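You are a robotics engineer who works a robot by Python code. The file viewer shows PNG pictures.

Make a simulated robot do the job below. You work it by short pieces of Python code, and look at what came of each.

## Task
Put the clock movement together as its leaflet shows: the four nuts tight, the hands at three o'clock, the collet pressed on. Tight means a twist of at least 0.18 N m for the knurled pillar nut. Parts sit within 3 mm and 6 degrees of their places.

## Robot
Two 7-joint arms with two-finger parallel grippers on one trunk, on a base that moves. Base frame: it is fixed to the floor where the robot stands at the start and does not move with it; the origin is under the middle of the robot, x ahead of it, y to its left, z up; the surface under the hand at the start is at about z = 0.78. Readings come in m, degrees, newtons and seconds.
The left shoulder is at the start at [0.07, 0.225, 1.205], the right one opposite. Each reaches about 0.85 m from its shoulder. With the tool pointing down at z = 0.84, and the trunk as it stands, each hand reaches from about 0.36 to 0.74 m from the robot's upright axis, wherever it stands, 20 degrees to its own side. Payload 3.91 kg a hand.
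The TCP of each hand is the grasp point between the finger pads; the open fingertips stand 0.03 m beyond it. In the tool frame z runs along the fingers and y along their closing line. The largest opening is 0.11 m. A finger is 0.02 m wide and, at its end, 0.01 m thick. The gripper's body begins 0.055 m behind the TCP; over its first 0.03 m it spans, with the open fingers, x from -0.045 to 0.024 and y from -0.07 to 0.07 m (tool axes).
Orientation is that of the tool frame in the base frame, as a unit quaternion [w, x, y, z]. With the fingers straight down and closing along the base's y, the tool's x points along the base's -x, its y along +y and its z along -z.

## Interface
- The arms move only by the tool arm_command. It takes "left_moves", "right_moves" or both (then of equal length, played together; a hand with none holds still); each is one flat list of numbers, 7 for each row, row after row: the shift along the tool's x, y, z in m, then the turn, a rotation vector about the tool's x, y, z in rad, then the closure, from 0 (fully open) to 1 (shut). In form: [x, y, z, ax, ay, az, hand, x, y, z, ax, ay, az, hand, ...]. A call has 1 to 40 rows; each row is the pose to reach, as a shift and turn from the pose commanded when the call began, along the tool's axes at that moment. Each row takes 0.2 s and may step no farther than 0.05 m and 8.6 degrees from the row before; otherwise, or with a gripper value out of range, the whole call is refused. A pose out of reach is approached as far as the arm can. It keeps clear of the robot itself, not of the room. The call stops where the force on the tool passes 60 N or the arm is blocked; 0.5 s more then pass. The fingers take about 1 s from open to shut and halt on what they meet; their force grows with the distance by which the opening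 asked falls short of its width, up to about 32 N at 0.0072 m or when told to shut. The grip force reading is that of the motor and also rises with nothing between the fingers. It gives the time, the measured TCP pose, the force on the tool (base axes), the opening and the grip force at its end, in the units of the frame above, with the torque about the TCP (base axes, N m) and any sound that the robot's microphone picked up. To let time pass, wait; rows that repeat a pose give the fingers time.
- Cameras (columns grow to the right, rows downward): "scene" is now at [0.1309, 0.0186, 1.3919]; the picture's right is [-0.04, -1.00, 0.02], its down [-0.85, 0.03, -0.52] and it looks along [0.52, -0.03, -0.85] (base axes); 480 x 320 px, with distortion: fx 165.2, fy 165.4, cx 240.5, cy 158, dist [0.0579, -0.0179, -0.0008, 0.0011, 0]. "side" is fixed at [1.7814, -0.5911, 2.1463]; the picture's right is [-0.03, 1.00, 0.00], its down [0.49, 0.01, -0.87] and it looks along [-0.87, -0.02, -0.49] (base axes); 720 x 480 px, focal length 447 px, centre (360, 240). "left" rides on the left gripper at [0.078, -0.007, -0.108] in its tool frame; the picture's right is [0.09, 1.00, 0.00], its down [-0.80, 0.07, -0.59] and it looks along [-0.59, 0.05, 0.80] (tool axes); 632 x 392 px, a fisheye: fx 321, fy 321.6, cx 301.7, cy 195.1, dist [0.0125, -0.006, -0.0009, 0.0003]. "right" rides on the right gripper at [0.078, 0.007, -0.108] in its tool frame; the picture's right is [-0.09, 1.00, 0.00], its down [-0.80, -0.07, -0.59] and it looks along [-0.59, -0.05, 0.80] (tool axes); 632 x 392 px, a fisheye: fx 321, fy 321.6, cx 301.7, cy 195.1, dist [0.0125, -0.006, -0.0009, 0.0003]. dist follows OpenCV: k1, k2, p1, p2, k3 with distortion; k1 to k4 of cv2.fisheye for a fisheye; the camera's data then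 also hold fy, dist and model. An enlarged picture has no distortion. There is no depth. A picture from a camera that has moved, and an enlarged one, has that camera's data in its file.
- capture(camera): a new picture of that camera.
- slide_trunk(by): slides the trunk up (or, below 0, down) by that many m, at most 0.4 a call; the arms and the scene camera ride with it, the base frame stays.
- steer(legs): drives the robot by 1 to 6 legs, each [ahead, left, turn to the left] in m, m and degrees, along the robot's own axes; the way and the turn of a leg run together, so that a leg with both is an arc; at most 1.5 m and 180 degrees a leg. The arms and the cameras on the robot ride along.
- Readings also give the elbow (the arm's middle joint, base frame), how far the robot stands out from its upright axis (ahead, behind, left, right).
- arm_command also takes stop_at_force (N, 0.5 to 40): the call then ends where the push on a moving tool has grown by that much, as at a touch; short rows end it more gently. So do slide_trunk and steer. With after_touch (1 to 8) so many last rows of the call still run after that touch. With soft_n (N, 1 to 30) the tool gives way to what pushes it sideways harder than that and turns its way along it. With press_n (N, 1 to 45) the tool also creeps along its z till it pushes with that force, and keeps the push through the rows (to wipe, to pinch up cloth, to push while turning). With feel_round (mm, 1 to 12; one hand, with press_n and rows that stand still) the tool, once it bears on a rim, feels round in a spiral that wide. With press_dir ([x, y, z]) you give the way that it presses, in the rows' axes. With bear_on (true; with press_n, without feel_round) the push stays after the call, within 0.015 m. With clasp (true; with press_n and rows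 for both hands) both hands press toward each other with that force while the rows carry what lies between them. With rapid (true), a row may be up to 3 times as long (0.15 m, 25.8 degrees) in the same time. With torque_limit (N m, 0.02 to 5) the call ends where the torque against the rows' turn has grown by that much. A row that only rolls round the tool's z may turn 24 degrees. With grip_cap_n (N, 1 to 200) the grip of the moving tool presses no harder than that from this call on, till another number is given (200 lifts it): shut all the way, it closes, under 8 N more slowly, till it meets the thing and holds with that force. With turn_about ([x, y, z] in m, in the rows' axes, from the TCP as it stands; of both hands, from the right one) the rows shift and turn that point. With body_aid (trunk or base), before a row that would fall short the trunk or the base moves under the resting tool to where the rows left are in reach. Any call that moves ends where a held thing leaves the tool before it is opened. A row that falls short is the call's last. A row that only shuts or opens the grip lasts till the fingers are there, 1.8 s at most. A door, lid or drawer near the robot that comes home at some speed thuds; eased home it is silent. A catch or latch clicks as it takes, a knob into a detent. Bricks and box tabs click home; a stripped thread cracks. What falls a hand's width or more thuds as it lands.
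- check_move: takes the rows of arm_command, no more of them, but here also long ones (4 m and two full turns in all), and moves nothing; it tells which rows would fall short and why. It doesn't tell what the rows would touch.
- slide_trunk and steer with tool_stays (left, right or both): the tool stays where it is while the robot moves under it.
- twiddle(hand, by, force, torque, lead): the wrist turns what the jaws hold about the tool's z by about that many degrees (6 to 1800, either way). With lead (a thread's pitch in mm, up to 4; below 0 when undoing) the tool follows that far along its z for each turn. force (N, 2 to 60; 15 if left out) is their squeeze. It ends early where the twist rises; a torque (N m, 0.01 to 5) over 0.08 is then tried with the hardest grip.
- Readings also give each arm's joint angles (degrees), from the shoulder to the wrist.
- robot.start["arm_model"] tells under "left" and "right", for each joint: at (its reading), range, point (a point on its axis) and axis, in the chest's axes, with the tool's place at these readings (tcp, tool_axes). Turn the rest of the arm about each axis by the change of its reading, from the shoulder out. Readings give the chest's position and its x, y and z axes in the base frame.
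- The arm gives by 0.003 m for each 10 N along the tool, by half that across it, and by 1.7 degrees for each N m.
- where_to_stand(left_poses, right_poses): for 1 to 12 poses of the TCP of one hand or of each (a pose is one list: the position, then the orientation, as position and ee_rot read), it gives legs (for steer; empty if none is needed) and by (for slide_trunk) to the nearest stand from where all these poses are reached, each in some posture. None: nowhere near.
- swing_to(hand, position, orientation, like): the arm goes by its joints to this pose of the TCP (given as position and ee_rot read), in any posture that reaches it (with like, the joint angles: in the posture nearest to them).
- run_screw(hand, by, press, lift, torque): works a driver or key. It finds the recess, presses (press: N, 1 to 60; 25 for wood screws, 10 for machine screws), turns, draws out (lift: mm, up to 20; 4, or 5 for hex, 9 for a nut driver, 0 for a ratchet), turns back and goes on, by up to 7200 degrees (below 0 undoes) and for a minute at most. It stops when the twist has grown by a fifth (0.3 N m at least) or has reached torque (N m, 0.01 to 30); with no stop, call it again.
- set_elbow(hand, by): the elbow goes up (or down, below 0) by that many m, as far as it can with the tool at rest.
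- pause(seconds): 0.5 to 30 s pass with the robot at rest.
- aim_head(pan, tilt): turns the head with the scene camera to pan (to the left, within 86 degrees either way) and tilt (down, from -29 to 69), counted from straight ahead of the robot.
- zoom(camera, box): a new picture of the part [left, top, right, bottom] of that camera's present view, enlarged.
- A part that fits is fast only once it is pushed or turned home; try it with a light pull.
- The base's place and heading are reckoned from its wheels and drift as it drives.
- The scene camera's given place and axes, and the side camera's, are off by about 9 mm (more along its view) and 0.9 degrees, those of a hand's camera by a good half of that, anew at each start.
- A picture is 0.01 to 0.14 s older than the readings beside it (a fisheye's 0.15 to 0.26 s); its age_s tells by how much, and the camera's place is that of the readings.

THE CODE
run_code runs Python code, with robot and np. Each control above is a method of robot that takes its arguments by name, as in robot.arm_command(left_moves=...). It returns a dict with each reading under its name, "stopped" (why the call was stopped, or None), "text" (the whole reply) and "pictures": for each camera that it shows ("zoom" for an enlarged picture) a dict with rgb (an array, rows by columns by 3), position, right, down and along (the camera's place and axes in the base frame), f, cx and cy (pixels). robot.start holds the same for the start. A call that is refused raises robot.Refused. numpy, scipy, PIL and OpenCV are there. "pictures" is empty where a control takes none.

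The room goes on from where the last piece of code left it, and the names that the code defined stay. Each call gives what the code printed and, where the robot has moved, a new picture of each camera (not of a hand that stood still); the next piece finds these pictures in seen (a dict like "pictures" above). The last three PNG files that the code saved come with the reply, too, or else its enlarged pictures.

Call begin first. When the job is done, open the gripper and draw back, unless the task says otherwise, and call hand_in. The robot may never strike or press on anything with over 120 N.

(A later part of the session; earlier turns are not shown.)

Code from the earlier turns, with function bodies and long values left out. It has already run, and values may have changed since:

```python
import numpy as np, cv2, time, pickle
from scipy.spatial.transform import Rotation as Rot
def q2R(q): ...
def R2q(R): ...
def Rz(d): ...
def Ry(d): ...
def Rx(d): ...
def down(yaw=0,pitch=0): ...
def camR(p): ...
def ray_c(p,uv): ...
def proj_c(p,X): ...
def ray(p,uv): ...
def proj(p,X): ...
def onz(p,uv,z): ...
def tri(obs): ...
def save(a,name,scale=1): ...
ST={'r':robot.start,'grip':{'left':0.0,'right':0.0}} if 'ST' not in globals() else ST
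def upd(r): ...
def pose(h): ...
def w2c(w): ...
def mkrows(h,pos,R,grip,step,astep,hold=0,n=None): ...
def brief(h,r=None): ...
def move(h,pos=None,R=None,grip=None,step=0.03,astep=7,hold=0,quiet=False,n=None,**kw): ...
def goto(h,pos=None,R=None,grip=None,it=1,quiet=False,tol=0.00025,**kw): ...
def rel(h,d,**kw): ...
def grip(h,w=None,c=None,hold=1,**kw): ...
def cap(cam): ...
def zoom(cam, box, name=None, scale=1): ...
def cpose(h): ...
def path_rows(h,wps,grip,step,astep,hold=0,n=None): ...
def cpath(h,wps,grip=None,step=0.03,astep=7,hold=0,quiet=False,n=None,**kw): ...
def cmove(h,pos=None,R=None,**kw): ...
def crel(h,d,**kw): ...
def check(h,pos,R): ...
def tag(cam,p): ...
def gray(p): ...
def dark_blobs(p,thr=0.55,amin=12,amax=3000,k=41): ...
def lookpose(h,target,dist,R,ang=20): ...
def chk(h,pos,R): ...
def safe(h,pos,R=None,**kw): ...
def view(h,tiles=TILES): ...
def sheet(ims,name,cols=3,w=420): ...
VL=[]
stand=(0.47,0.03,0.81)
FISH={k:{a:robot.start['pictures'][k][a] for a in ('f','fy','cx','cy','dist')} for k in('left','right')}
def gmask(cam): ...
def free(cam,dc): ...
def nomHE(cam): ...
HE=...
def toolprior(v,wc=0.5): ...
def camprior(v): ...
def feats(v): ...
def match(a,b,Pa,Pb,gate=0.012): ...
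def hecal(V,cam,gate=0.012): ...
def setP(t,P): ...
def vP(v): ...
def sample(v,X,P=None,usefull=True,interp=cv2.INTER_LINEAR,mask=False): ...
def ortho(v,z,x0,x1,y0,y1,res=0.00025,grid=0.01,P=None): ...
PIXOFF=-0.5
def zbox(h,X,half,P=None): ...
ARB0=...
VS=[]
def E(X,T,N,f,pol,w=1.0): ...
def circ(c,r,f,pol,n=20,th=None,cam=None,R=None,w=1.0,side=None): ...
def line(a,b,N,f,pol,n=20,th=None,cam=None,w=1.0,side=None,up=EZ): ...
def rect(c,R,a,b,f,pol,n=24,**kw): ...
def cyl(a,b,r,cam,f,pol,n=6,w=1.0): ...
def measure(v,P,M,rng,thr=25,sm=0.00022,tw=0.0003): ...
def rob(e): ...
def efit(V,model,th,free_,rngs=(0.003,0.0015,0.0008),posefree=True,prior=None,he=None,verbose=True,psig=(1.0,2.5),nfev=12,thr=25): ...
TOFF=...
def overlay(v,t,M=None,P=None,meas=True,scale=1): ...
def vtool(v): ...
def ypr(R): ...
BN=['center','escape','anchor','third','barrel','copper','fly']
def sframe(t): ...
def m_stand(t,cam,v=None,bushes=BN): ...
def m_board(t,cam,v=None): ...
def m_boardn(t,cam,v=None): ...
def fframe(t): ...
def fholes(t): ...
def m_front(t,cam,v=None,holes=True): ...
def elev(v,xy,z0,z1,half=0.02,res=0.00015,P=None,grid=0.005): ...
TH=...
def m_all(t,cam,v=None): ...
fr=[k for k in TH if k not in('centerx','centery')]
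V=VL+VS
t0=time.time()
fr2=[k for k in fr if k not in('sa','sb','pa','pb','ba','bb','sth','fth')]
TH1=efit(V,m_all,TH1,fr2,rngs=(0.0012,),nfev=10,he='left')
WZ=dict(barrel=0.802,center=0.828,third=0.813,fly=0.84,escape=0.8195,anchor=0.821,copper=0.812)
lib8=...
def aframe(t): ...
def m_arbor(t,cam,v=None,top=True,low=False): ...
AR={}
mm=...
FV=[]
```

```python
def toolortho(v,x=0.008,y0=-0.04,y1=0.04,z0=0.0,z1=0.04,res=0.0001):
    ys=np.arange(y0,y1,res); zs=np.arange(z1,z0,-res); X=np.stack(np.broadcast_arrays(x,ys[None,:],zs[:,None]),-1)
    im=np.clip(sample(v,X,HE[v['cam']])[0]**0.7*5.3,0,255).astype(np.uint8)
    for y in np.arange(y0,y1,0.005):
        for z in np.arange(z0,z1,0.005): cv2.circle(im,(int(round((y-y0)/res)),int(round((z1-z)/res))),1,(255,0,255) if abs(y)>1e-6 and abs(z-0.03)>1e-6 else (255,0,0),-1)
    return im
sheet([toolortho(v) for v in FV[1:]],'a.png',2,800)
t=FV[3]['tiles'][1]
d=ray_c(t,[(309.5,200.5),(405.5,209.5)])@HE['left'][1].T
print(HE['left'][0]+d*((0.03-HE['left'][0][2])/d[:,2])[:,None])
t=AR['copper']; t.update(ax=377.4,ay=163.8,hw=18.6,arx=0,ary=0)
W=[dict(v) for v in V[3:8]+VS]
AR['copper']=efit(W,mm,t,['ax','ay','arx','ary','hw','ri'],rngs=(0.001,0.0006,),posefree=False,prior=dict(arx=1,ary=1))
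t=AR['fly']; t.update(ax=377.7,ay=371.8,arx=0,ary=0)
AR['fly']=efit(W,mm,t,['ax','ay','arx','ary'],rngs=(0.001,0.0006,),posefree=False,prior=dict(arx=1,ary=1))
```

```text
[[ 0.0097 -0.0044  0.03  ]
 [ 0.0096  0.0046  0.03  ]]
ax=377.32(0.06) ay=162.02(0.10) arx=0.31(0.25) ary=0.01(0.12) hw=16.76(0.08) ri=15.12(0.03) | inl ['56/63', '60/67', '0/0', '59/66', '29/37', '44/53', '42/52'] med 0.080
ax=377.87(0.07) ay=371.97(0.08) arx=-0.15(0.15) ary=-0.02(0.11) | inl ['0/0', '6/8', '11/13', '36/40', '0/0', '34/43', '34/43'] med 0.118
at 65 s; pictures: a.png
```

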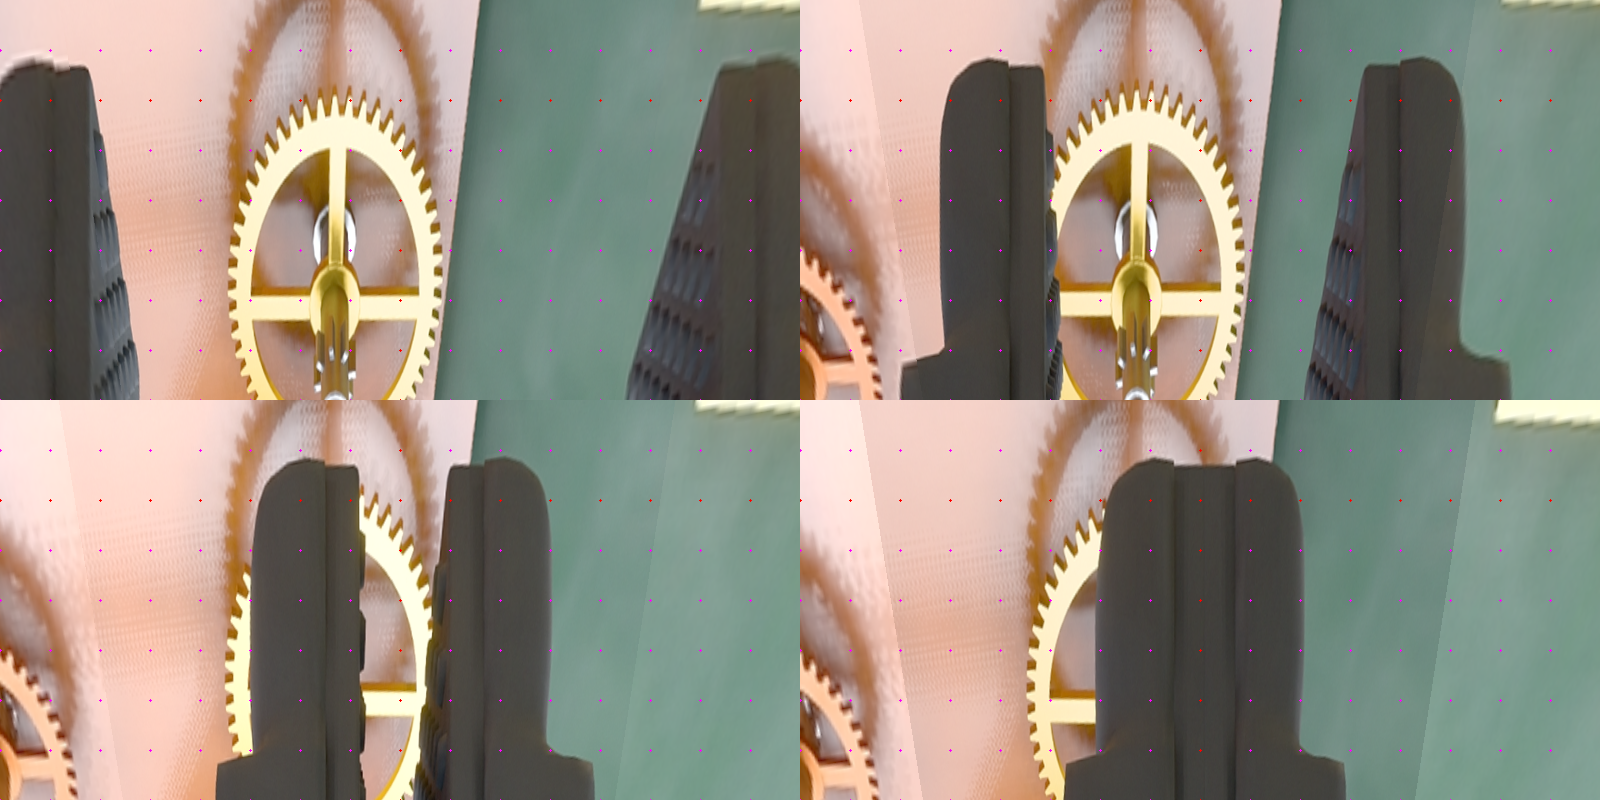

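```python
lib9=r'''
_gmc={}
def dynmask(cam,w):
    key=(cam,round(w,3))
    if key not in _gmc:
        m=np.full((392,632),255,np.uint8); t,M=HE[cam]
        bar=[(0,392),(30,310),(55,265),(75,225),(110,224),(300,242),(520,252),(535,262),(560,330),(632,392)] if cam=='left' else [(0,392),(45,330),(65,255),(100,248),(300,246),(510,224),(535,228),(550,300),(632,392)]
        cv2.fillPoly(m,[np.array(bar,np.int32)],0)
        for s in(1,-1):
            for z0,z1,th,xw in((0.0,0.031,0.0118,0.0115),(-0.06,0.004,0.0165,0.0125),(-0.06,-0.02,0.021,0.014)):
                X=np.array([[x,s*y,z] for x in(-xw,xw) for y in(w/2-0.001,w/2+th) for z in np.linspace(z0,z1,4)])
                cv2.fillConvexPoly(m,cv2.convexHull(np.round(proj_c(FISH[cam],(X-t)@M)).astype(np.int32)),0)
        _gmc[key]=m
    return _gmc[key]
def free(cam,dc,w=0.11):
    uv=proj_c(FISH[cam],dc); u=np.round(uv).astype(int); ok=(u[:,0]>=2)&(u[:,0]<630)&(u[:,1]>=2)&(u[:,1]<390)
    o=np.zeros(len(u),bool); o[ok]=dynmask(cam,w)[u[ok,1],u[ok,0]]>0; return o
def sample(v,X,P=None,usefull=True,interp=cv2.INTER_LINEAR,mask=False):
    P=P or vP(v); sh=X.shape[:2]; Xc=(X.reshape(-1,3)-P[0])@P[1]; out=np.zeros(sh+(3,),np.float32); got=np.zeros(sh,bool)
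    ts=sorted(v['tiles'],key=lambda t:-t['f'])+([v['full']] if usefull and v.get('full') else [])
    for t in ts:
        uv=proj_c(t,Xc).astype(np.float32).reshape(sh+(2,)); H,W=t['rgb'].shape[:2]
        if t.get('dist') is None: uv=uv+np.float32(PIXOFF)
        ok=(uv[...,0]>=1)&(uv[...,0]<W-2)&(uv[...,1]>=1)&(uv[...,1]<H-2)&(Xc[:,2].reshape(sh)>0)&~got
        if mask: ok&=ok.all(1,keepdims=True)
        if ok.any():
            s=cv2.remap(t['rgb'].astype(np.float32),uv[...,0],uv[...,1],interp); out[ok]=s[ok]; got|=ok
    if mask and v['cam'] in FISH: got&=free(v['cam'],Xc,v['w']).reshape(sh)
    return out,got
TILES2=[[40,0,230,240],[200,0,410,210],[380,0,570,240]]
def view(h,tiles=TILES2,full=False,wait=0.5):
    if wait: upd(robot.pause(seconds=wait))
    v=dict(tiles=[zoom(h,b) for b in tiles],cam=h); v['full']=cap(h) if full else None
    for k in('tp','tR','cp','cR','w'): v[k]=v['tiles'][0][k]
    return v
def locate(h,model,extra=[],tiles=None,quiet=False,rngs=(0.003,0.0012,0.0006),**kw):
    v=view(h,(TILES2 if tiles is None else tiles)+extra,**kw); t=efit([v],model,TH,[],rngs=rngs,verbose=False,psig=(2.0,3.0)); p,R=vtool(v); v['p'],v['R']=p,R; ST['v'+h]=v
    if not quiet: print(f"  vis p={np.round(p*1e3,2)} ypr={np.round(ypr(R),2)} inl {v['nin']}/{v['nall']} sd={np.round(t['_sd'][:3],2)} vs cmd {np.round((p-v['cp'])*1e3,1)}")
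    return v
def m_arbs(cam,names): return [m_arbor(AR[n],cam,top=False) for n in names if AR[n]['ri']>0]
def m_world(t,cam,v=None):
    o=[m_stand(t,cam,bushes=[b for b in BN if b not in PLACED]),m_board(t,cam),m_boardn(t,cam)]
    if 'front' not in PLACED and HELD.get('left')!='front': o.append(m_front(t,cam))
    o+=m_arbs(cam,[b for b in BN if b not in PLACED and b!=HELD.get('left')])
    return np.vstack(o)
def servo(h,model,pt,Rt,off=np.zeros(3),tol=0.0004,ztol=0.0008,it=5,atol=0.4,**kw):
    """bring the tool point off (tool axes) to pt, with orientation Rt"""
    for i in range(it+1):
        v=locate(h,model,quiet=True,**kw); e=np.array(pt)-(v['p']+v['R']@off); dR=Rt@v['R'].T; ea=np.degrees(Rot.from_matrix(dR).as_rotvec())
        print(f"  servo e={np.round(e*1e3,2)} a={np.round(ea,2)} inl {v['nin']}/{v['nall']}")
        if v['nin']<0.45*v['nall'] or v['nin']<50 or np.linalg.norm(e)>0.008: print('BAD FIT'); return None
        if (np.linalg.norm(e[:2])<tol and abs(e[2])<ztol and np.abs(ea).max()<atol) or i==it: break
        cp,cR=cpose(h); g=1.0 if i==0 else 0.8
        if np.abs(ea).max()>atol*0.6: cmove(h,cp+g*(np.array(pt)-Rt@off-v['p']),Rot.from_rotvec(np.radians(ea)*g).as_matrix()@cR,quiet=True)
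        else: cmove(h,cp+g*e,cR,quiet=True)
    v['e']=e; return v
def show(v,name,model=None,k=None,w=420):
    M=model(TH,vP(v)[0],v) if model else None
    ts=v['tiles'] if k is None else [v['tiles'][i] for i in k]
    sheet([overlay(v,t,M) for t in ts],name,len(ts),w)
'''
open('lib9.py','w').write(lib9); exec(lib9)
TH=TH1; PLACED=[]; HELD={}
pickle.dump((TH,HE,AR),open('state.pkl','wb'))
HF=dict(third=26,barrel=30,escape=30,copper=24,anchor=31,fly=28,center=75)
a=AR['third']; g=np.array([a['ax'],a['ay'],a['az']+HF['third']+30])*1e-3
grip('left',0.026)
cmove('left',g+[0,0,0.09],down(-90))
cmove('left',g+[0,0,0.035],down(-90),step=0.015)
t0=time.time(); v=servo('left',m_world,g+[0,0,0.035],down(-90)); print(time.time()-t0)
show(ST['vleft'],'a.png',m_world)
```

```text
l t=66 p=[470.4 270.6 997.6] ypr=[-89.51   0.16   0.  ] F=[-0.1  0.7 -0.4] T=[ 0.   -0.02  0.  ] w=26.1 g=0.0
l t=68 p=[469.3 173.6 938.3] ypr=[-89.35   0.08  -0.08] F=[0.7 0.3 0.9] T=[ 0.01 -0.01 -0.01] w=26.1 g=0.0 e [ 2.  -0.1 -2.6] [0.08 0.08 0.65]
!! resync None [-0.0004  0.0011  0.0125] [-0.4862  0.1621  0.4862]
l t=69 p=[466.9 174.8 898.4] ypr=[-89.51  -0.49  -0.16] F=[-1.  -0.1  0.1] T=[ 0.   -0.01  0.03] w=26.1 g=0.0 e [-0.4  1.1 12.5] [-0.49  0.16  0.49]
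  servo e=[  1.14  -0.42 -13.37] a=[ 0.29 -0.07 -0.21] inl 222/227
BAD FIT
5.600647687911987
at 69 s; pictures: scene, left, side, a.png
```

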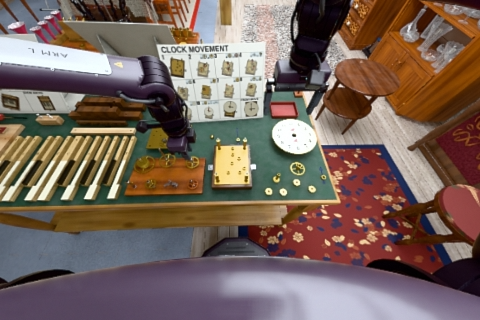

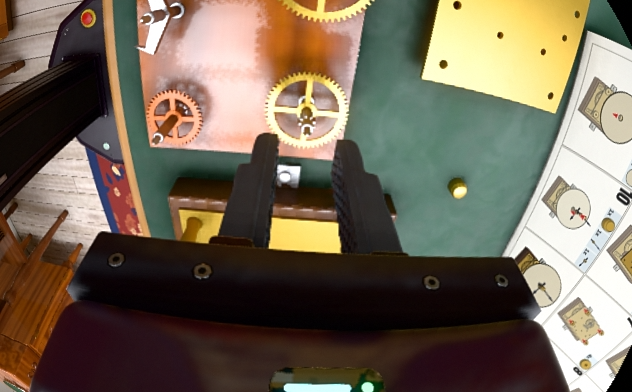

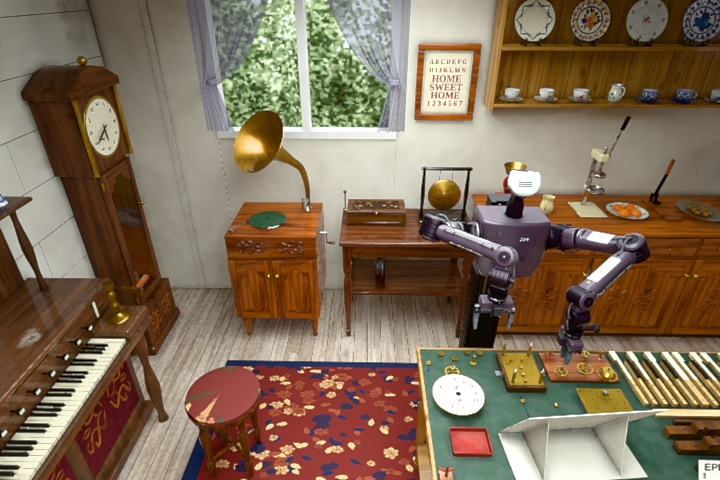

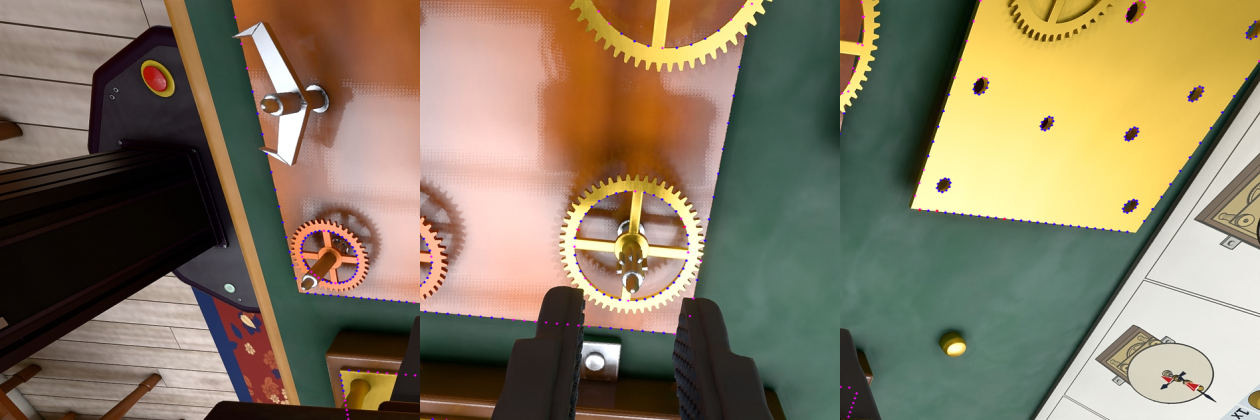

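```python
print(ST['r']['text'])
print(chk('left',g,down(-90)))
print(chk('left',g+[0,0,0.035],down(-90)))
```

```text
time_s: 69.1
left_position: [0.4671, 0.1746, 0.8987]
left_ee_rot: [0.002, 0.704, 0.71, -0.004]
left_wrist_force: [0.1, -0.5, -0.2]
left_mean force: [0.13, -0.36, -0.11]
left_torque: [0.04, -0.01, -0.03]
left_width: 0.0261
left_grasp_force: 0.0
left_joint angles: [-66.7, 148.3, 51.6, 105.5, -60.8, 12.1, 70.6]
left_elbow: [0.3206, 0.3689, 1.297]
right_position: [0.4892, -0.1419, 1.0784]
right_ee_rot: [0.0, 0.0, 1.0, -0.001]
right_wrist_force: [-0.6, 0.4, 0.2]
right_mean force: [-0.26, -0.19, 0.36]
right_torque: [-0.01, -0.01, 0.0]
right_width: 0.11
right_grasp_force: 0.0
right_joint angles: [125.3, 33.5, -112.6, 98.7, -83.2, 28.6, 151.3]
right_elbow: [0.2884, -0.3759, 1.3532]
trunk travel left (down, up): [-0.7, 0.24]
robot x, y, heading: [-0.0002, 0.0025, -0.1]
stands out: [0.54, 0.265, 0.466, 0.431]
chest position: [0.0042, 0.0179, 1.2067]
chest axes: [[1.0, -0.0001, -0.0045], [0.0, 0.9999, -0.0149], [0.0045, 0.0149, 0.9999]]
head pan, tilt: [-2.2, 58.3]
left hand would fall short: row 1 (row 1: joint 1, 2 at its end (1 is at the shoulder); short by 0.043 m and 0.0 degrees; another posture of the arm reaches the last pose; with body_aid the robot looks for a place from which the rows are in reach)
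left hand would fall short: row 1 (row 1: joint 1, 2 at its end (1 is at the shoulder); short by 0.008 m and 0.0 degrees; another posture of the arm reaches the last pose; with body_aid the robot looks for a place from which the rows are in reach)
at 69 s; pictures: scene, side
```

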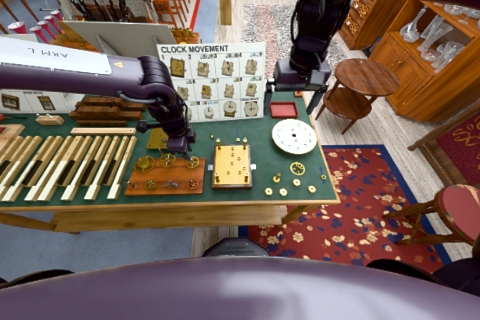

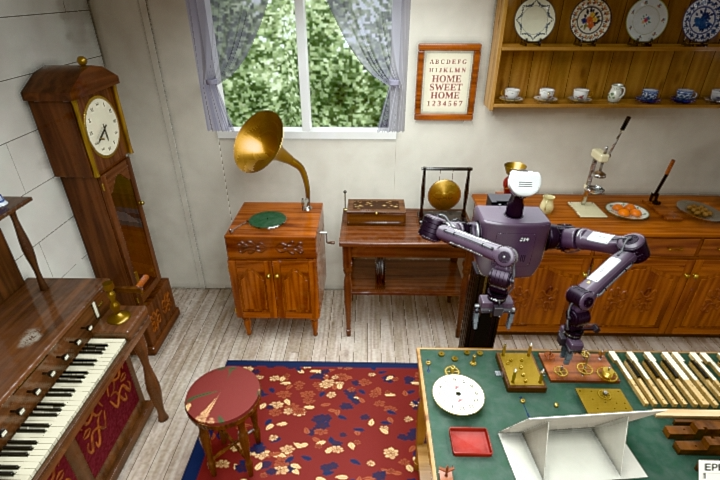

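```python
lib10=r'''
class Short(Exception): pass
def cpath(h,wps,grip=None,step=0.03,astep=7,hold=0,quiet=False,n=None,nocheck=False,**kw):
    if grip is None: grip=ST['grip'][h]
    rows,end=path_rows(h,wps,grip,step,astep,hold,n)
    if not nocheck and (np.abs(np.array(rows).reshape(-1,7)[:,:3]).max()>0.004 or np.abs(np.array(rows).reshape(-1,7)[:,3:6]).max()>0.03):
        t=robot.check_move(**{h+'_moves':rows})['text']
        if 'every row' not in t: raise Short(t[:400])
    r=upd(robot.arm_command(**{h+'_moves':rows},**kw)); ST['grip'][h]=grip
    ST['C'][h]=end
    p,R=pose(h); e=p-end[0]; ea=np.degrees(Rot.from_matrix(R@end[1].T).as_rotvec())
    if r.get('stopped') or np.linalg.norm(e)>0.006 or np.linalg.norm(ea)>3 or 'press_n' in kw or 'soft_n' in kw:
        ST['C'][h]=(p+np.array([0,0,0.001]),end[1] if np.linalg.norm(ea)<1.2 else R); quiet=False; print('(resync)',end=' ')
    if not quiet: print(brief(h),'e',np.round(e*1000,1),'J',np.round(r[h+'_joint angles']).astype(int))
    return r
def swing(h,pos,R,like=None):
    kw=dict(like=[float(x) for x in like]) if like is not None else {}
    r=upd(robot.swing_to(hand=h,position=[float(x) for x in pos],orientation=R2q(R),**kw))
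    ST['C'][h]=(np.array(pos,float),R) if not r.get('stopped') else pose(h)
    print(brief(h),'J',np.round(r[h+'_joint angles']).astype(int),'elbow',r[h+'_elbow']); return r
'''
open('lib10.py','w').write(lib10); exec(lib10)
cpath('left',[([0.467,0.175,1.0],None),([0.44,0.30,1.08],None)])
swing('left',[0.44,0.30,1.05],down(-90),[100,35,-110,105,-70,25,50])
```

```text
l t=72 p=[ 438.1  298.5 1078.4] ypr=[-89.51  -0.4   -0.08] F=[-0.4  0.4 -0.8] T=[-0.09 -0.03  0.03] w=26.1 g=0.0 e [-1.9 -1.5 -1.6] J [-27 134  36 113 -73  35  53]
l t=78 p=[ 440.7  298.9 1049.8] ypr=[-90.24   0.08  -0.24] F=[ 0.2 -0.1 -0.6] T=[-0.01  0.02 -0.02] w=26.1 g=0.1 J [ 136   54 -127  112  -84   24   50] elbow [0.2074, 0.4589, 1.3323]
at 78 s; pictures: scene, left, side
```

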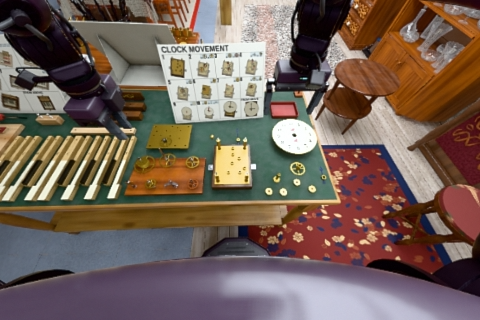

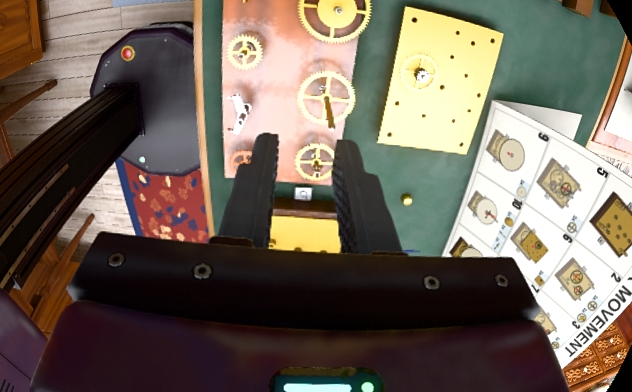

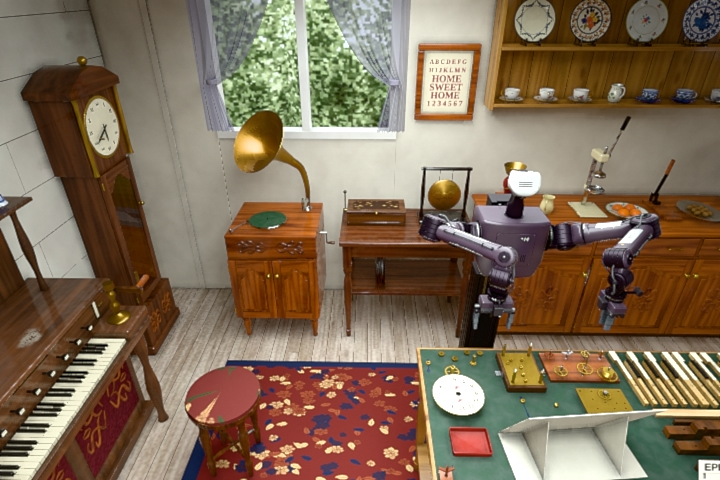

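```python
VR=[]
ST['C']['right']=(np.array([0.489,-0.141,1.0795]),down(0))
small=(0.41,-0.14,0.79)
for tg,dist,yaw,pit in [((0.46,-0.05,0.81),0.34,15,8),(stand,0.29,45,5),(stand,0.28,90,12),(stand,0.28,90,-12),(stand,0.29,125,0),(small,0.32,120,5),(small,0.30,90,-10),((0.40,-0.2,0.79),0.30,60,10),((0.40,-0.2,0.79),0.30,20,10),((0.55,-0.2,0.79),0.33,30,0)]:
    R=down(yaw,pit); pos=lookpose('right',tg,dist,R)
    try:
        cmove('right',pos,R); VR.append(view('right',TILES2+[[200,110,400,270]],full=True))
    except Short as e: print(np.round(pos,3),yaw,e)
sheet([v['full'] for v in VR],'a.png',4,316)
```

```text
r t=80 p=[ 452.1  -61.1 1025.1] ypr=[14.86  8.21  0.03] F=[0.2 1.  0.1] T=[0.02 0.01 0.02] w=110.0 g=0.0 e [-1.5 -2.1  0.3] J [ 125   18 -120   99  -70   37  151]
r t=82 p=[468.6  20.1 974.7] ypr=[44.97  4.89  0.17] F=[ 1.3 -0.4  0.6] T=[ 0.    0.03 -0.01] w=110.0 g=0.1 e [-1.6 -0.2 -1. ] J [ 120    2 -123   90  -61   34  130]
r t=84 p=[476.1  43.8 964.5] ypr=[90.26 11.93  0.11] F=[-0.1  0.2  0.1] T=[-0.01  0.01  0.  ] w=110.0 g=0.1 e [-0.9 -1.1 -0.9] J [ 120  -10 -126   82  -66   35   86]
r t=86 p=[474.7 -21.  957.4] ypr=[ 90.07 -12.09   0.07] F=[ 0.1  0.2 -0.5] T=[0.03 0.03 0.  ] w=110.0 g=0.0 e [-2.3 -1.4 -0.6] J [ 117   23 -123  103  -50   22   82]
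r t=88 p=[486.6  14.9 972.9] ypr=[125.08  -0.2    0.11] F=[ 1.   0.2 -0.3] T=[-0.02  0.03  0.01] w=110.0 g=0.0 e [-1.3 -1.8 -1.6] J [ 124    4 -128   92  -52   32   54]
r t=91 p=[ 423.9 -150.7  981.7] ypr=[120.36   4.73   0.19] F=[ 0.  -0.1  0. ] T=[-0.03  0.   -0.01] w=110.0 g=0.1 e [ 0.6 -1.6 -3. ] J [ 130   34 -130  120  -64   18   48]
r t=93 p=[ 414.7 -197.9  956.1] ypr=[90.14 -9.9   0.31] F=[ 0.   0.  -0.4] T=[0.01 0.01 0.02] w=110.0 g=0.1 e [-2.3 -3.5 -0.9] J [ 120   58 -125  120  -65   15   61]
r t=95 p=[ 409.  -200.7  964.2] ypr=[59.86 10.14 -0.12] F=[ 0.7 -0.2 -0.7] T=[-0.02  0.01  0.  ] w=110.0 g=0.1 e [-0.  -2.4 -1.3] J [ 123   40 -128  117  -75   18  100]
r t=97 p=[ 406.4 -204.7  964.9] ypr=[19.77 10.15 -0.1 ] F=[-1.   0.7 -0.2] T=[ 0.   -0.05  0.  ] w=110.0 g=0.1 e [-1.6 -0.2 -0.6] J [ 122   43 -128  114  -74   23  134]
r t=99 p=[ 522.6 -225.2  992.3] ypr=[30.02 -0.14  0.08] F=[-0.1  0.4 -0.4] T=[0.   0.04 0.04] w=110.0 g=0.0 e [-0.7 -1.7  0.2] J [ 123   38 -130   95  -69   24  112]
at 100 s; pictures: scene, right, side, a.png
```

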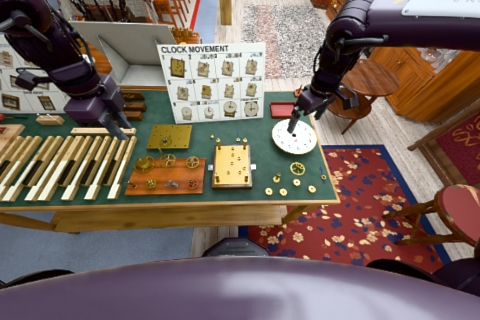

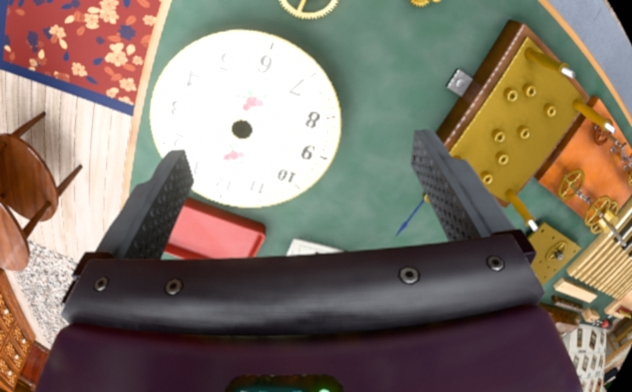

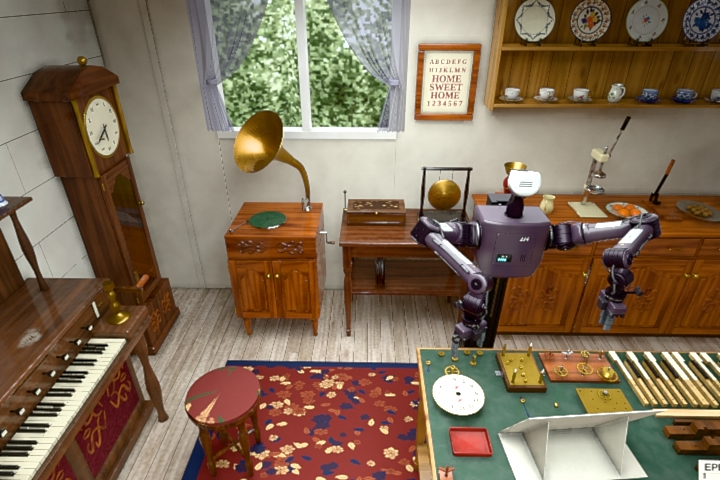

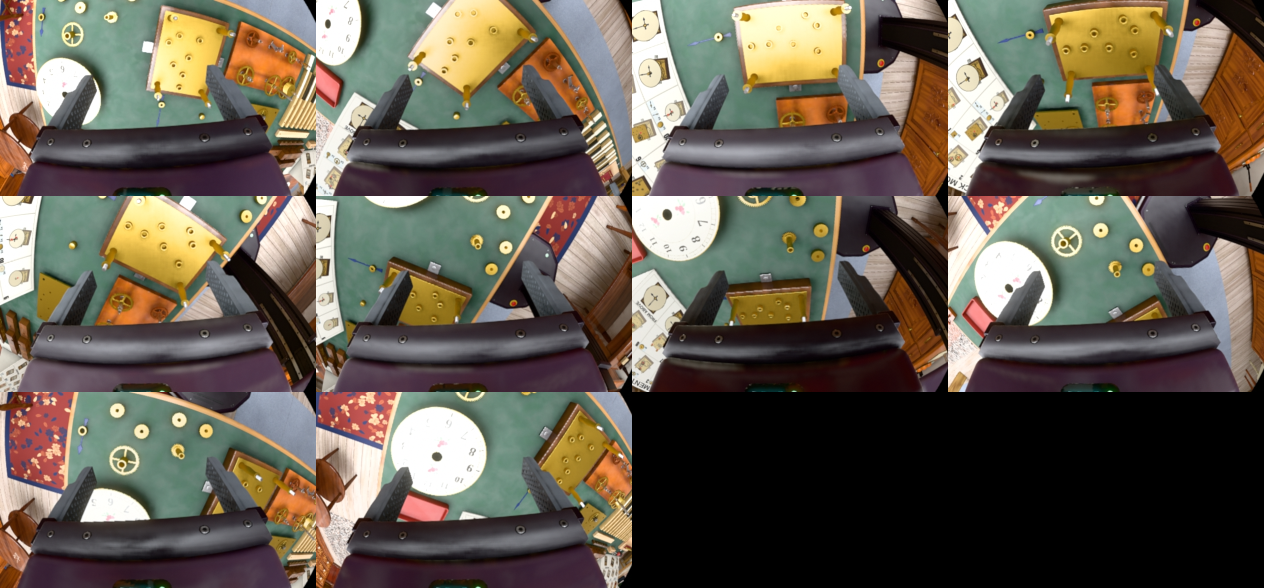

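```python
def m_coarse(t,cam,v=None):
    c,R=sframe(t); return np.vstack([rect(c,R,0.085,0.065,1,1,30),m_board(t,cam),m_front(t,cam,holes=False)])
W=VR[:5]
_=efit(W,m_coarse,TH,[],rngs=(0.007,0.004),he='right',nfev=15)
_=efit(W,m_world,TH,[],rngs=(0.002,0.001),he='right')
for v in VR[5:]: v.pop('P',None)
_=efit(VR,m_world,TH,[],rngs=(0.002,0.001),he='right')
for v in VR:
    p,R=vtool(v); print(np.round((p-v['cp'])*1e3,1),np.round((p-v['tp'])*1e3,1),np.round(np.degrees(Rot.from_matrix(R@v['cR'].T).as_rotvec()),2),np.round(np.degrees(Rot.from_matrix(R@v['tR'].T).as_rotvec()),2))
VRS=[]
for tg,dist,yaw,pit in [((0.56,-0.2,0.80),0.33,50,-42),((0.42,-0.16,0.80),0.30,95,-40)]:
    R=down(yaw,pit); pos=lookpose('right',tg,dist,R)
    try:
        cmove('right',pos,R); VRS.append(view('right',TILES2+[[150,0,300,130],[280,0,430,130],[215,70,365,200]],full=True))
    except Short as e: print(np.round(pos,3),yaw,e)
sheet([t['rgb'][::-1,::-1] for v in VRS for t in v['tiles'][3:]],'a.png',3,480)
```

```text
| inl ['146/170', '132/135', '111/115', '119/158', '121/143'] med 0.077
he [  76.8074    8.6981 -105.653 ] [0.9891 0.6868 0.6829 3.4089 1.7201 1.6525]
 | inl ['456/505', '393/405', '370/382', '371/419', '443/481'] med 0.077
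he [  76.2232    8.147  -105.8082] [0.4719 0.4778 0.4607 1.1737 1.1485 1.1355]
 | inl ['456/505', '392/405', '370/382', '371/420', '443/481', '97/116', '136/195', '2/5', '98/120', '211/314'] med 0.084
he [  76.4482    8.1862 -105.5242] [0.3677 0.373  0.3721 0.9547 0.9214 0.872 ]
[-1.6 -2.2  0.4] [-0.1  0.2  0.1] [-0.13  0.21 -0.17] [-0.1   0.   -0.03]
[ 0.4 -0.4 -0.4] [ 2.  -0.6  0.8] [-0.09  0.1   0.04] [ 0.01 -0.07 -0.03]
[-1.1 -0.2 -0.2] [-0.4  1.2  0.4] [0.08 0.06 0.1 ] [0.09 0.06 0.02]
[-1.8  0.1  0.4] [0.5 1.1 1. ] [-0.01  0.05  0.09] [ 0.06 -0.02 -0.  ]
[-1.1 -0.5 -0.6] [0.3 1.3 1.2] [ 0.18  0.12 -0.02] [ 0.02 -0.18  0.01]
[-1.2 -1.7 -1.4] [-0.7  1.1  0.1] [0.15 0.27 0.23] [-0.14 -0.07 -0.11]
[-1.7 -1.4 -0.6] [ 1.   2.  -0.2] [-0.02  0.17  0.1 ] [ 0.   -0.07 -0.  ]
[-1.  -1.8 -1.3] [0.4 1.4 1. ] [-0.11  0.    0.04] [ 0.07  0.03 -0.  ]
[-1.5 -1.7 -1.6] [-0.4  0.4  0.3] [-0.   -0.02 -0.25] [-0.01  0.07 -0.02]
[-0.3 -1.8  0.8] [0.6 0.1 0.6] [ 0.01 -0.07  0.01] [-0.13  0.01 -0.  ]
r t=102 p=[ 460.5 -330.7  925. ] ypr=[ 49.95 -41.93  -0.15] F=[-0.2  0.1  0.3] T=[ 0.   -0.02  0.01] w=110.0 g=0.0 e [-1.3 -2.8 -1.9] J [ 113   95 -128  111  -41   17   59]
r t=104 p=[ 435.8 -290.4  916.1] ypr=[ 94.59 -40.15  -0.04] F=[-0.1 -0.3  0.6] T=[-0.02  0.01  0.  ] w=110.0 g=0.0 e [-2.6 -0.9 -1.3] J [ 103   75 -122   96  -57   40   22]
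at 105 s; pictures: scene, right, side, a.png
```

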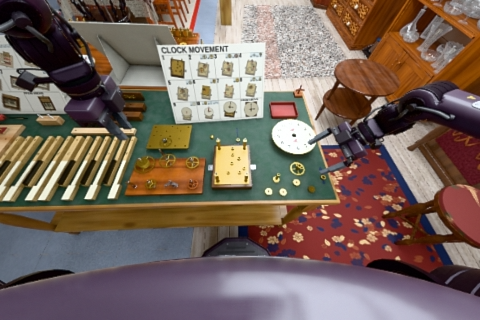

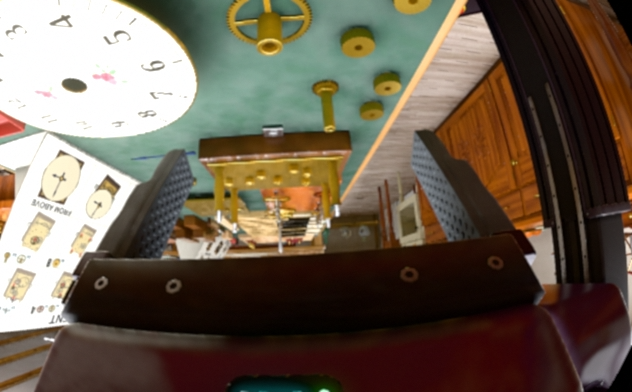

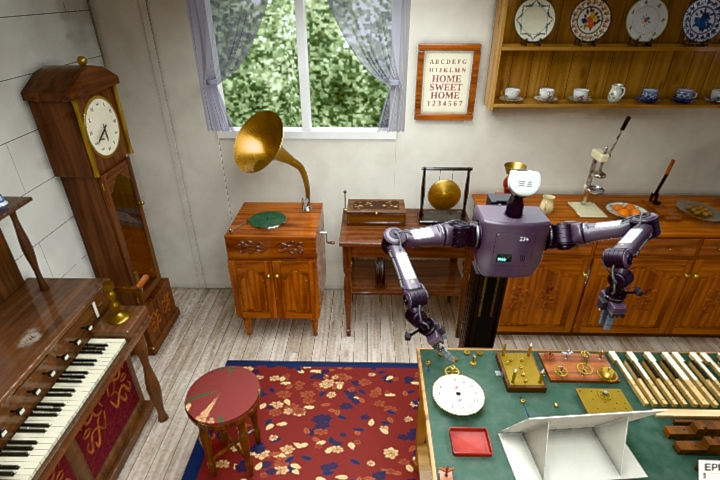

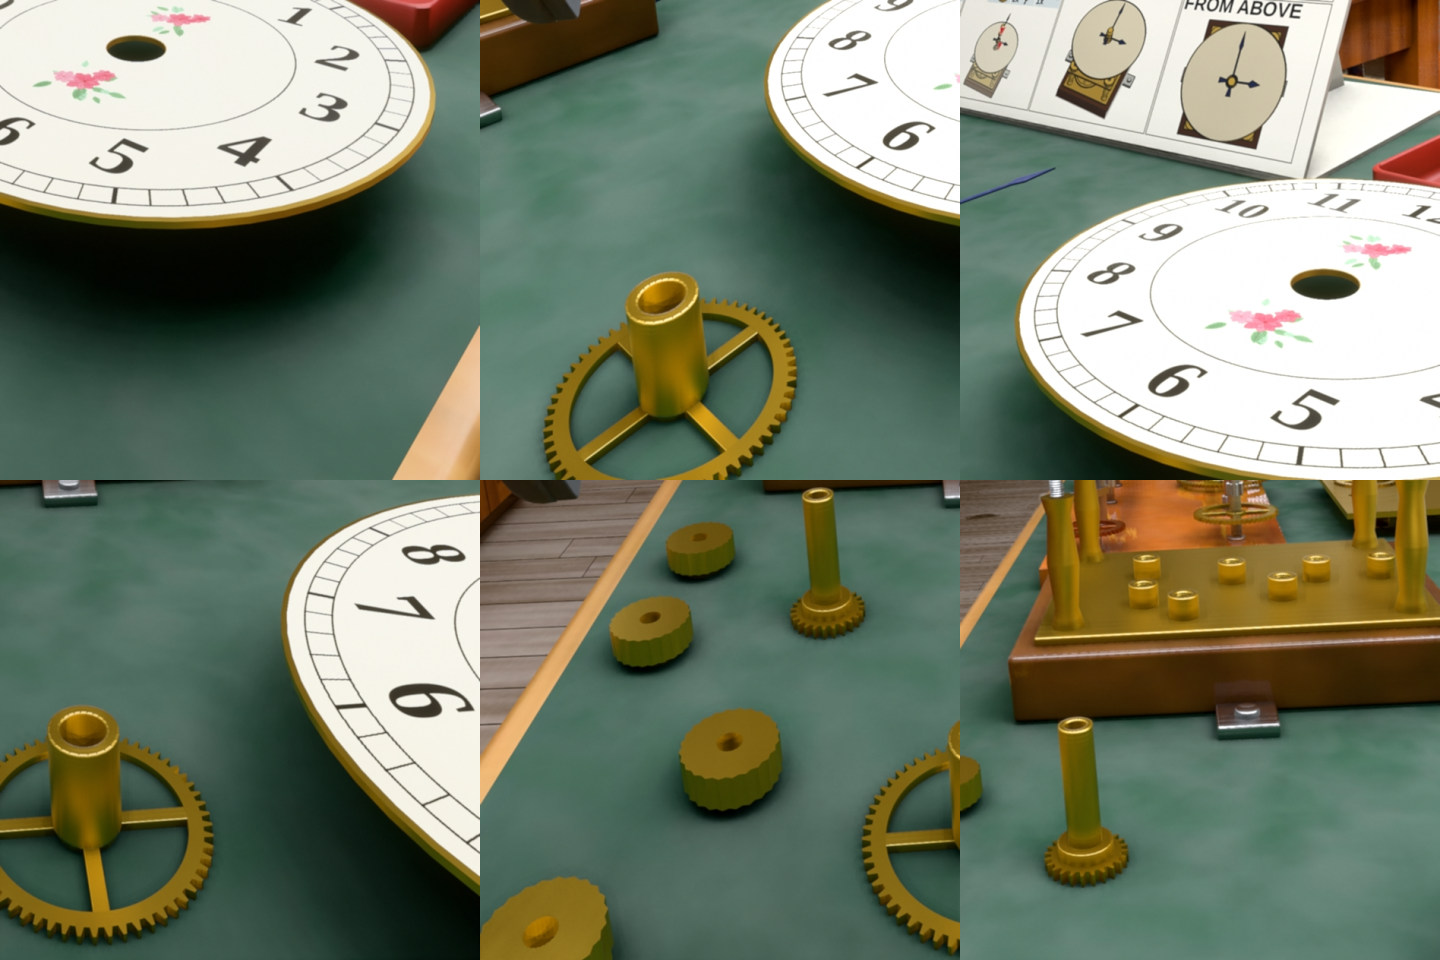

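```python
TOFF['right']=np.array([-0.0004,-0.0002,0.0])
R=down(90,-38); pos=lookpose('right',(0.457,0.005,0.835),0.33,R,ang=24); print(pos)
cmove('right',pos,R)
vo=locate('right',m_world)
a=AR['third']; g=np.array([a['ax'],a['ay'],a['az']+HF['third']+30])*1e-3
cpath('left',[(g+[0,0.03,0.15],down(-90)),(g+[0,0,0.09],None)])
cmove('left',g+[0,0,0.035],down(-90),step=0.015)
v=servo('left',m_world,g+[0,0,0.035],down(-90),tol=0.001,ztol=0.002)
crel('left',[0,0,-0.035],step=0.008,stop_at_force=4)
v=servo('left',m_world,g,down(-90),extra=[[240,70,370,200]])
show(ST['vleft'],'a.png',m_world,k=[1,3],w=500)
```

```text
[ 0.464  -0.1584  0.9528]
r t=106 p=[ 462.3 -158.9  950.1] ypr=[ 90.06 -37.95   0.32] F=[-0.8  0.7  0. ] T=[ 0.01 -0.03  0.04] w=110.0 g=0.1 e [-1.7 -0.5 -2.7] J [ 103   65 -114  108  -48   29   50]
  vis p=[ 461.82 -157.    951.78] ypr=[ 90.08 -37.95   0.14] inl 383/498 sd=[0.18 0.21 0.21] vs cmd [-2.2  1.4 -1.1]
l t=109 p=[468.2 173.2 941.6] ypr=[-90.24  -0.08  -0.24] F=[-0.2  0.2 -0.6] T=[ 0.01  0.   -0.01] w=26.1 g=0.2 e [ 0.9 -0.5  0.7] J [ 117   33 -124  106  -66   16   70]
l t=110 p=[467.7 175.2 886.3] ypr=[-90.24  -0.08  -0.24] F=[-0.3 -0.5  0.7] T=[-0.02  0.03 -0.01] w=26.1 g=0.1 e [0.4 1.5 0.4] J [ 110   32 -126  104  -62   10   69]
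  servo e=[-0.05 -1.21 -1.89] a=[-0.03 -0.15  0.35] inl 212/215
  servo e=[0.28 0.91 0.71] a=[-0.    0.28 -0.11] inl 206/210
l t=114 p=[467.6 172.3 848.7] ypr=[-89.76  -0.16   0.32] F=[ 0.2  0.  -0.1] T=[ 0.01  0.01 -0.02] w=26.1 g=0.1 e [ 0.3 -0.2 -0.3] J [ 103   32 -126  101  -60    5   68]
  servo e=[0.29 1.65 0.98] a=[ 0.06  0.32 -0.13] inl 180/180
  servo e=[ 0.33 -0.35  0.35] a=[ 0.1  -0.23 -0.14] inl 180/181
  servo e=[ 0.28 -0.33  0.39] a=[ 0.1  -0.22 -0.13] inl 180/180
  servo e=[-0.49 -0.58 -0.95] a=[ 0.09 -0.22 -0.14] inl 181/182
  servo e=[0.06 0.54 0.12] a=[ 0.1  -0.22 -0.12] inl 181/182
  servo e=[ 0.31  0.25 -0.23] a=[ 0.1  -0.22 -0.13] inl 178/181
at 119 s; pictures: scene, right, left, side, a.png
```

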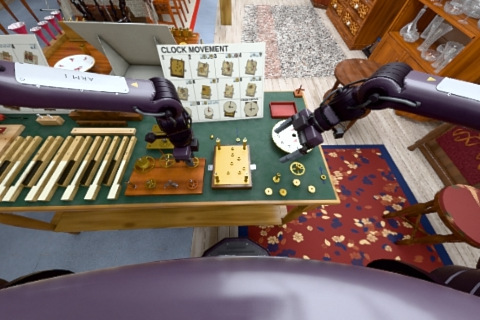

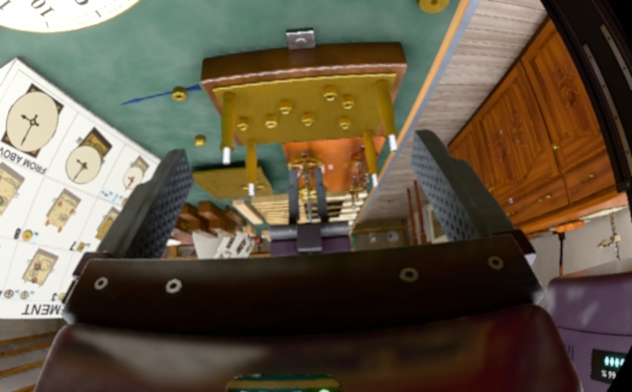

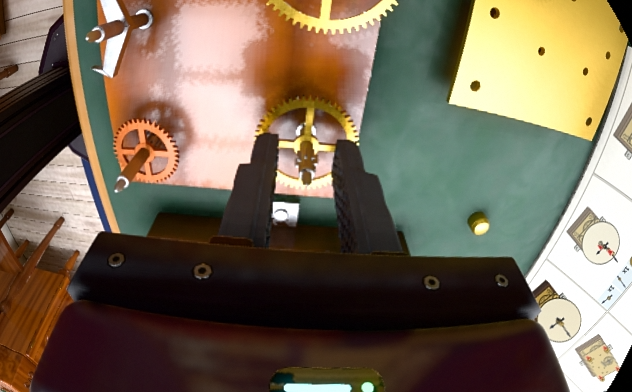

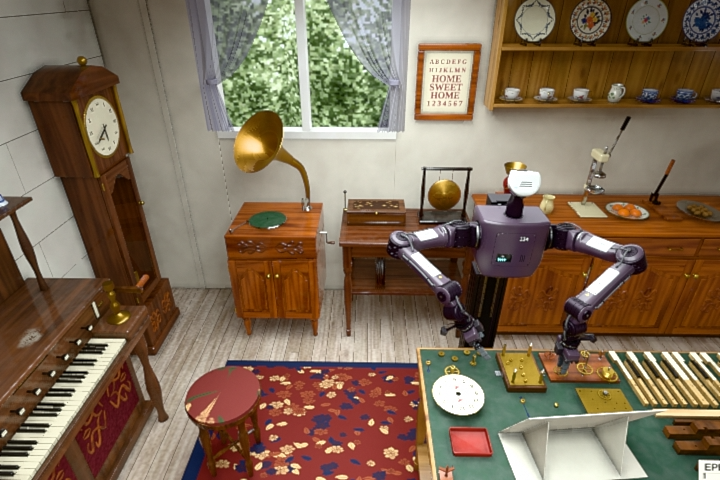

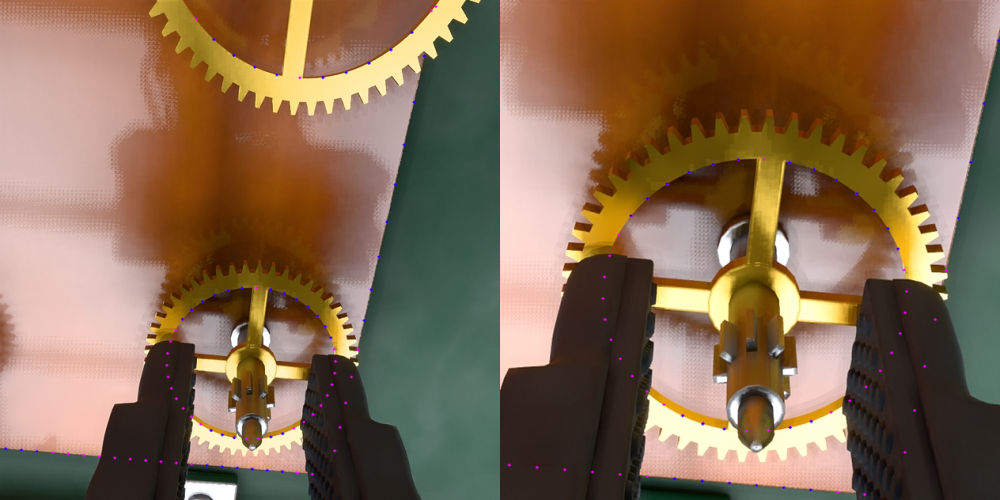

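```python
grip('left',c=1.0,grip_cap_n=22,hold=3)
v=locate('left',m_world,extra=[[240,70,370,200]])
def arb_in_tool(t,v):
    c,R=aframe(t); return v['R'].T@(c-v['p']), v['R'].T@R[:,2]
def fit_held(v,name,off,ax,free_=('ax','ay','az','arx','ary'),rngs=(0.0015,0.0007),views=None):
    c=v['p']+v['R']@off; u=v['R']@ax; t=dict(AR[name]); t.update(ax=c[0]*1e3,ay=c[1]*1e3,az=c[2]*1e3,arx=-np.degrees(u[1]),ary=np.degrees(u[0]))
    W=[dict(v)]+[dict(x) for x in (views or [])]
    t=efit(W,lambda t,c,v:m_arbor(t,c,low=True),t,list(free_),rngs=rngs,posefree=False,prior=dict(ax=1,ay=1,az=0.5,arx=1,ary=1))
    return t,W
off,ax=arb_in_tool(AR['third'],v); print(off*1e3,ax)
HELD['left']='third'
crel('left',[0,0,0.015],step=0.004,stop_at_force=10)
crel('left',[0,0,0.03],step=0.01)
v=locate('left',m_world,extra=[[240,70,370,200]])
t,W=fit_held(v,'third',off,ax); off,ax=arb_in_tool(t,v); print(off*1e3,ax)
save(overlay(W[0],v['tiles'][3],m_arbor(t,vP(v)[0],low=True)),'a.png')
```

```text
l t=121 p=[467.1 173.9 850.6] ypr=[-89.68  -0.08  -0.24] F=[ 0.2  0.9 -1. ] T=[ 0.02  0.   -0.03] w=7.4 g=22.9
  vis p=[466.73 173.93 851.37] ypr=[-89.89  -0.02  -0.32] inl 168/179 sd=[0.13 0.2  0.08] vs cmd [-1.   0.4  1.5]
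[-0.2241  0.9033 56.4574] [ 0.0003 -0.0066 -1.    ]
l t=123 p=[467.7 173.4 865.9] ypr=[-89.68  -0.08  -0.24] F=[-0.3 -0.6 -0.3] T=[ 0.01  0.   -0.02] w=7.4 g=21.7 e [-0.  -0.1  1. ] J [ 105   32 -125  102  -63    7   68]
l t=124 p=[467.4 173.9 894.6] ypr=[-89.68  -0.16  -0.32] F=[-0.4 -0.9 -0.1] T=[0.01 0.01 0.04] w=7.4 g=22.5 e [-0.3  0.4 -0.3] J [ 108   34 -123  104  -66    9   68]
  vis p=[468.21 174.79 894.27] ypr=[-89.9   -0.05  -0.35] inl 178/188 sd=[0.15 0.24 0.09] vs cmd [ 0.5  1.2 -0.6]
ax=468.30(0.26) ay=174.33(0.32) az=837.84(0.46) arx=0.30(0.68) ary=-0.14(0.69) | inl ['21/26'] med 0.035
[-0.4169  0.4392 56.4274] [-0.006  -0.0086 -0.9999]
at 124 s; pictures: scene, left, side, a.png
```

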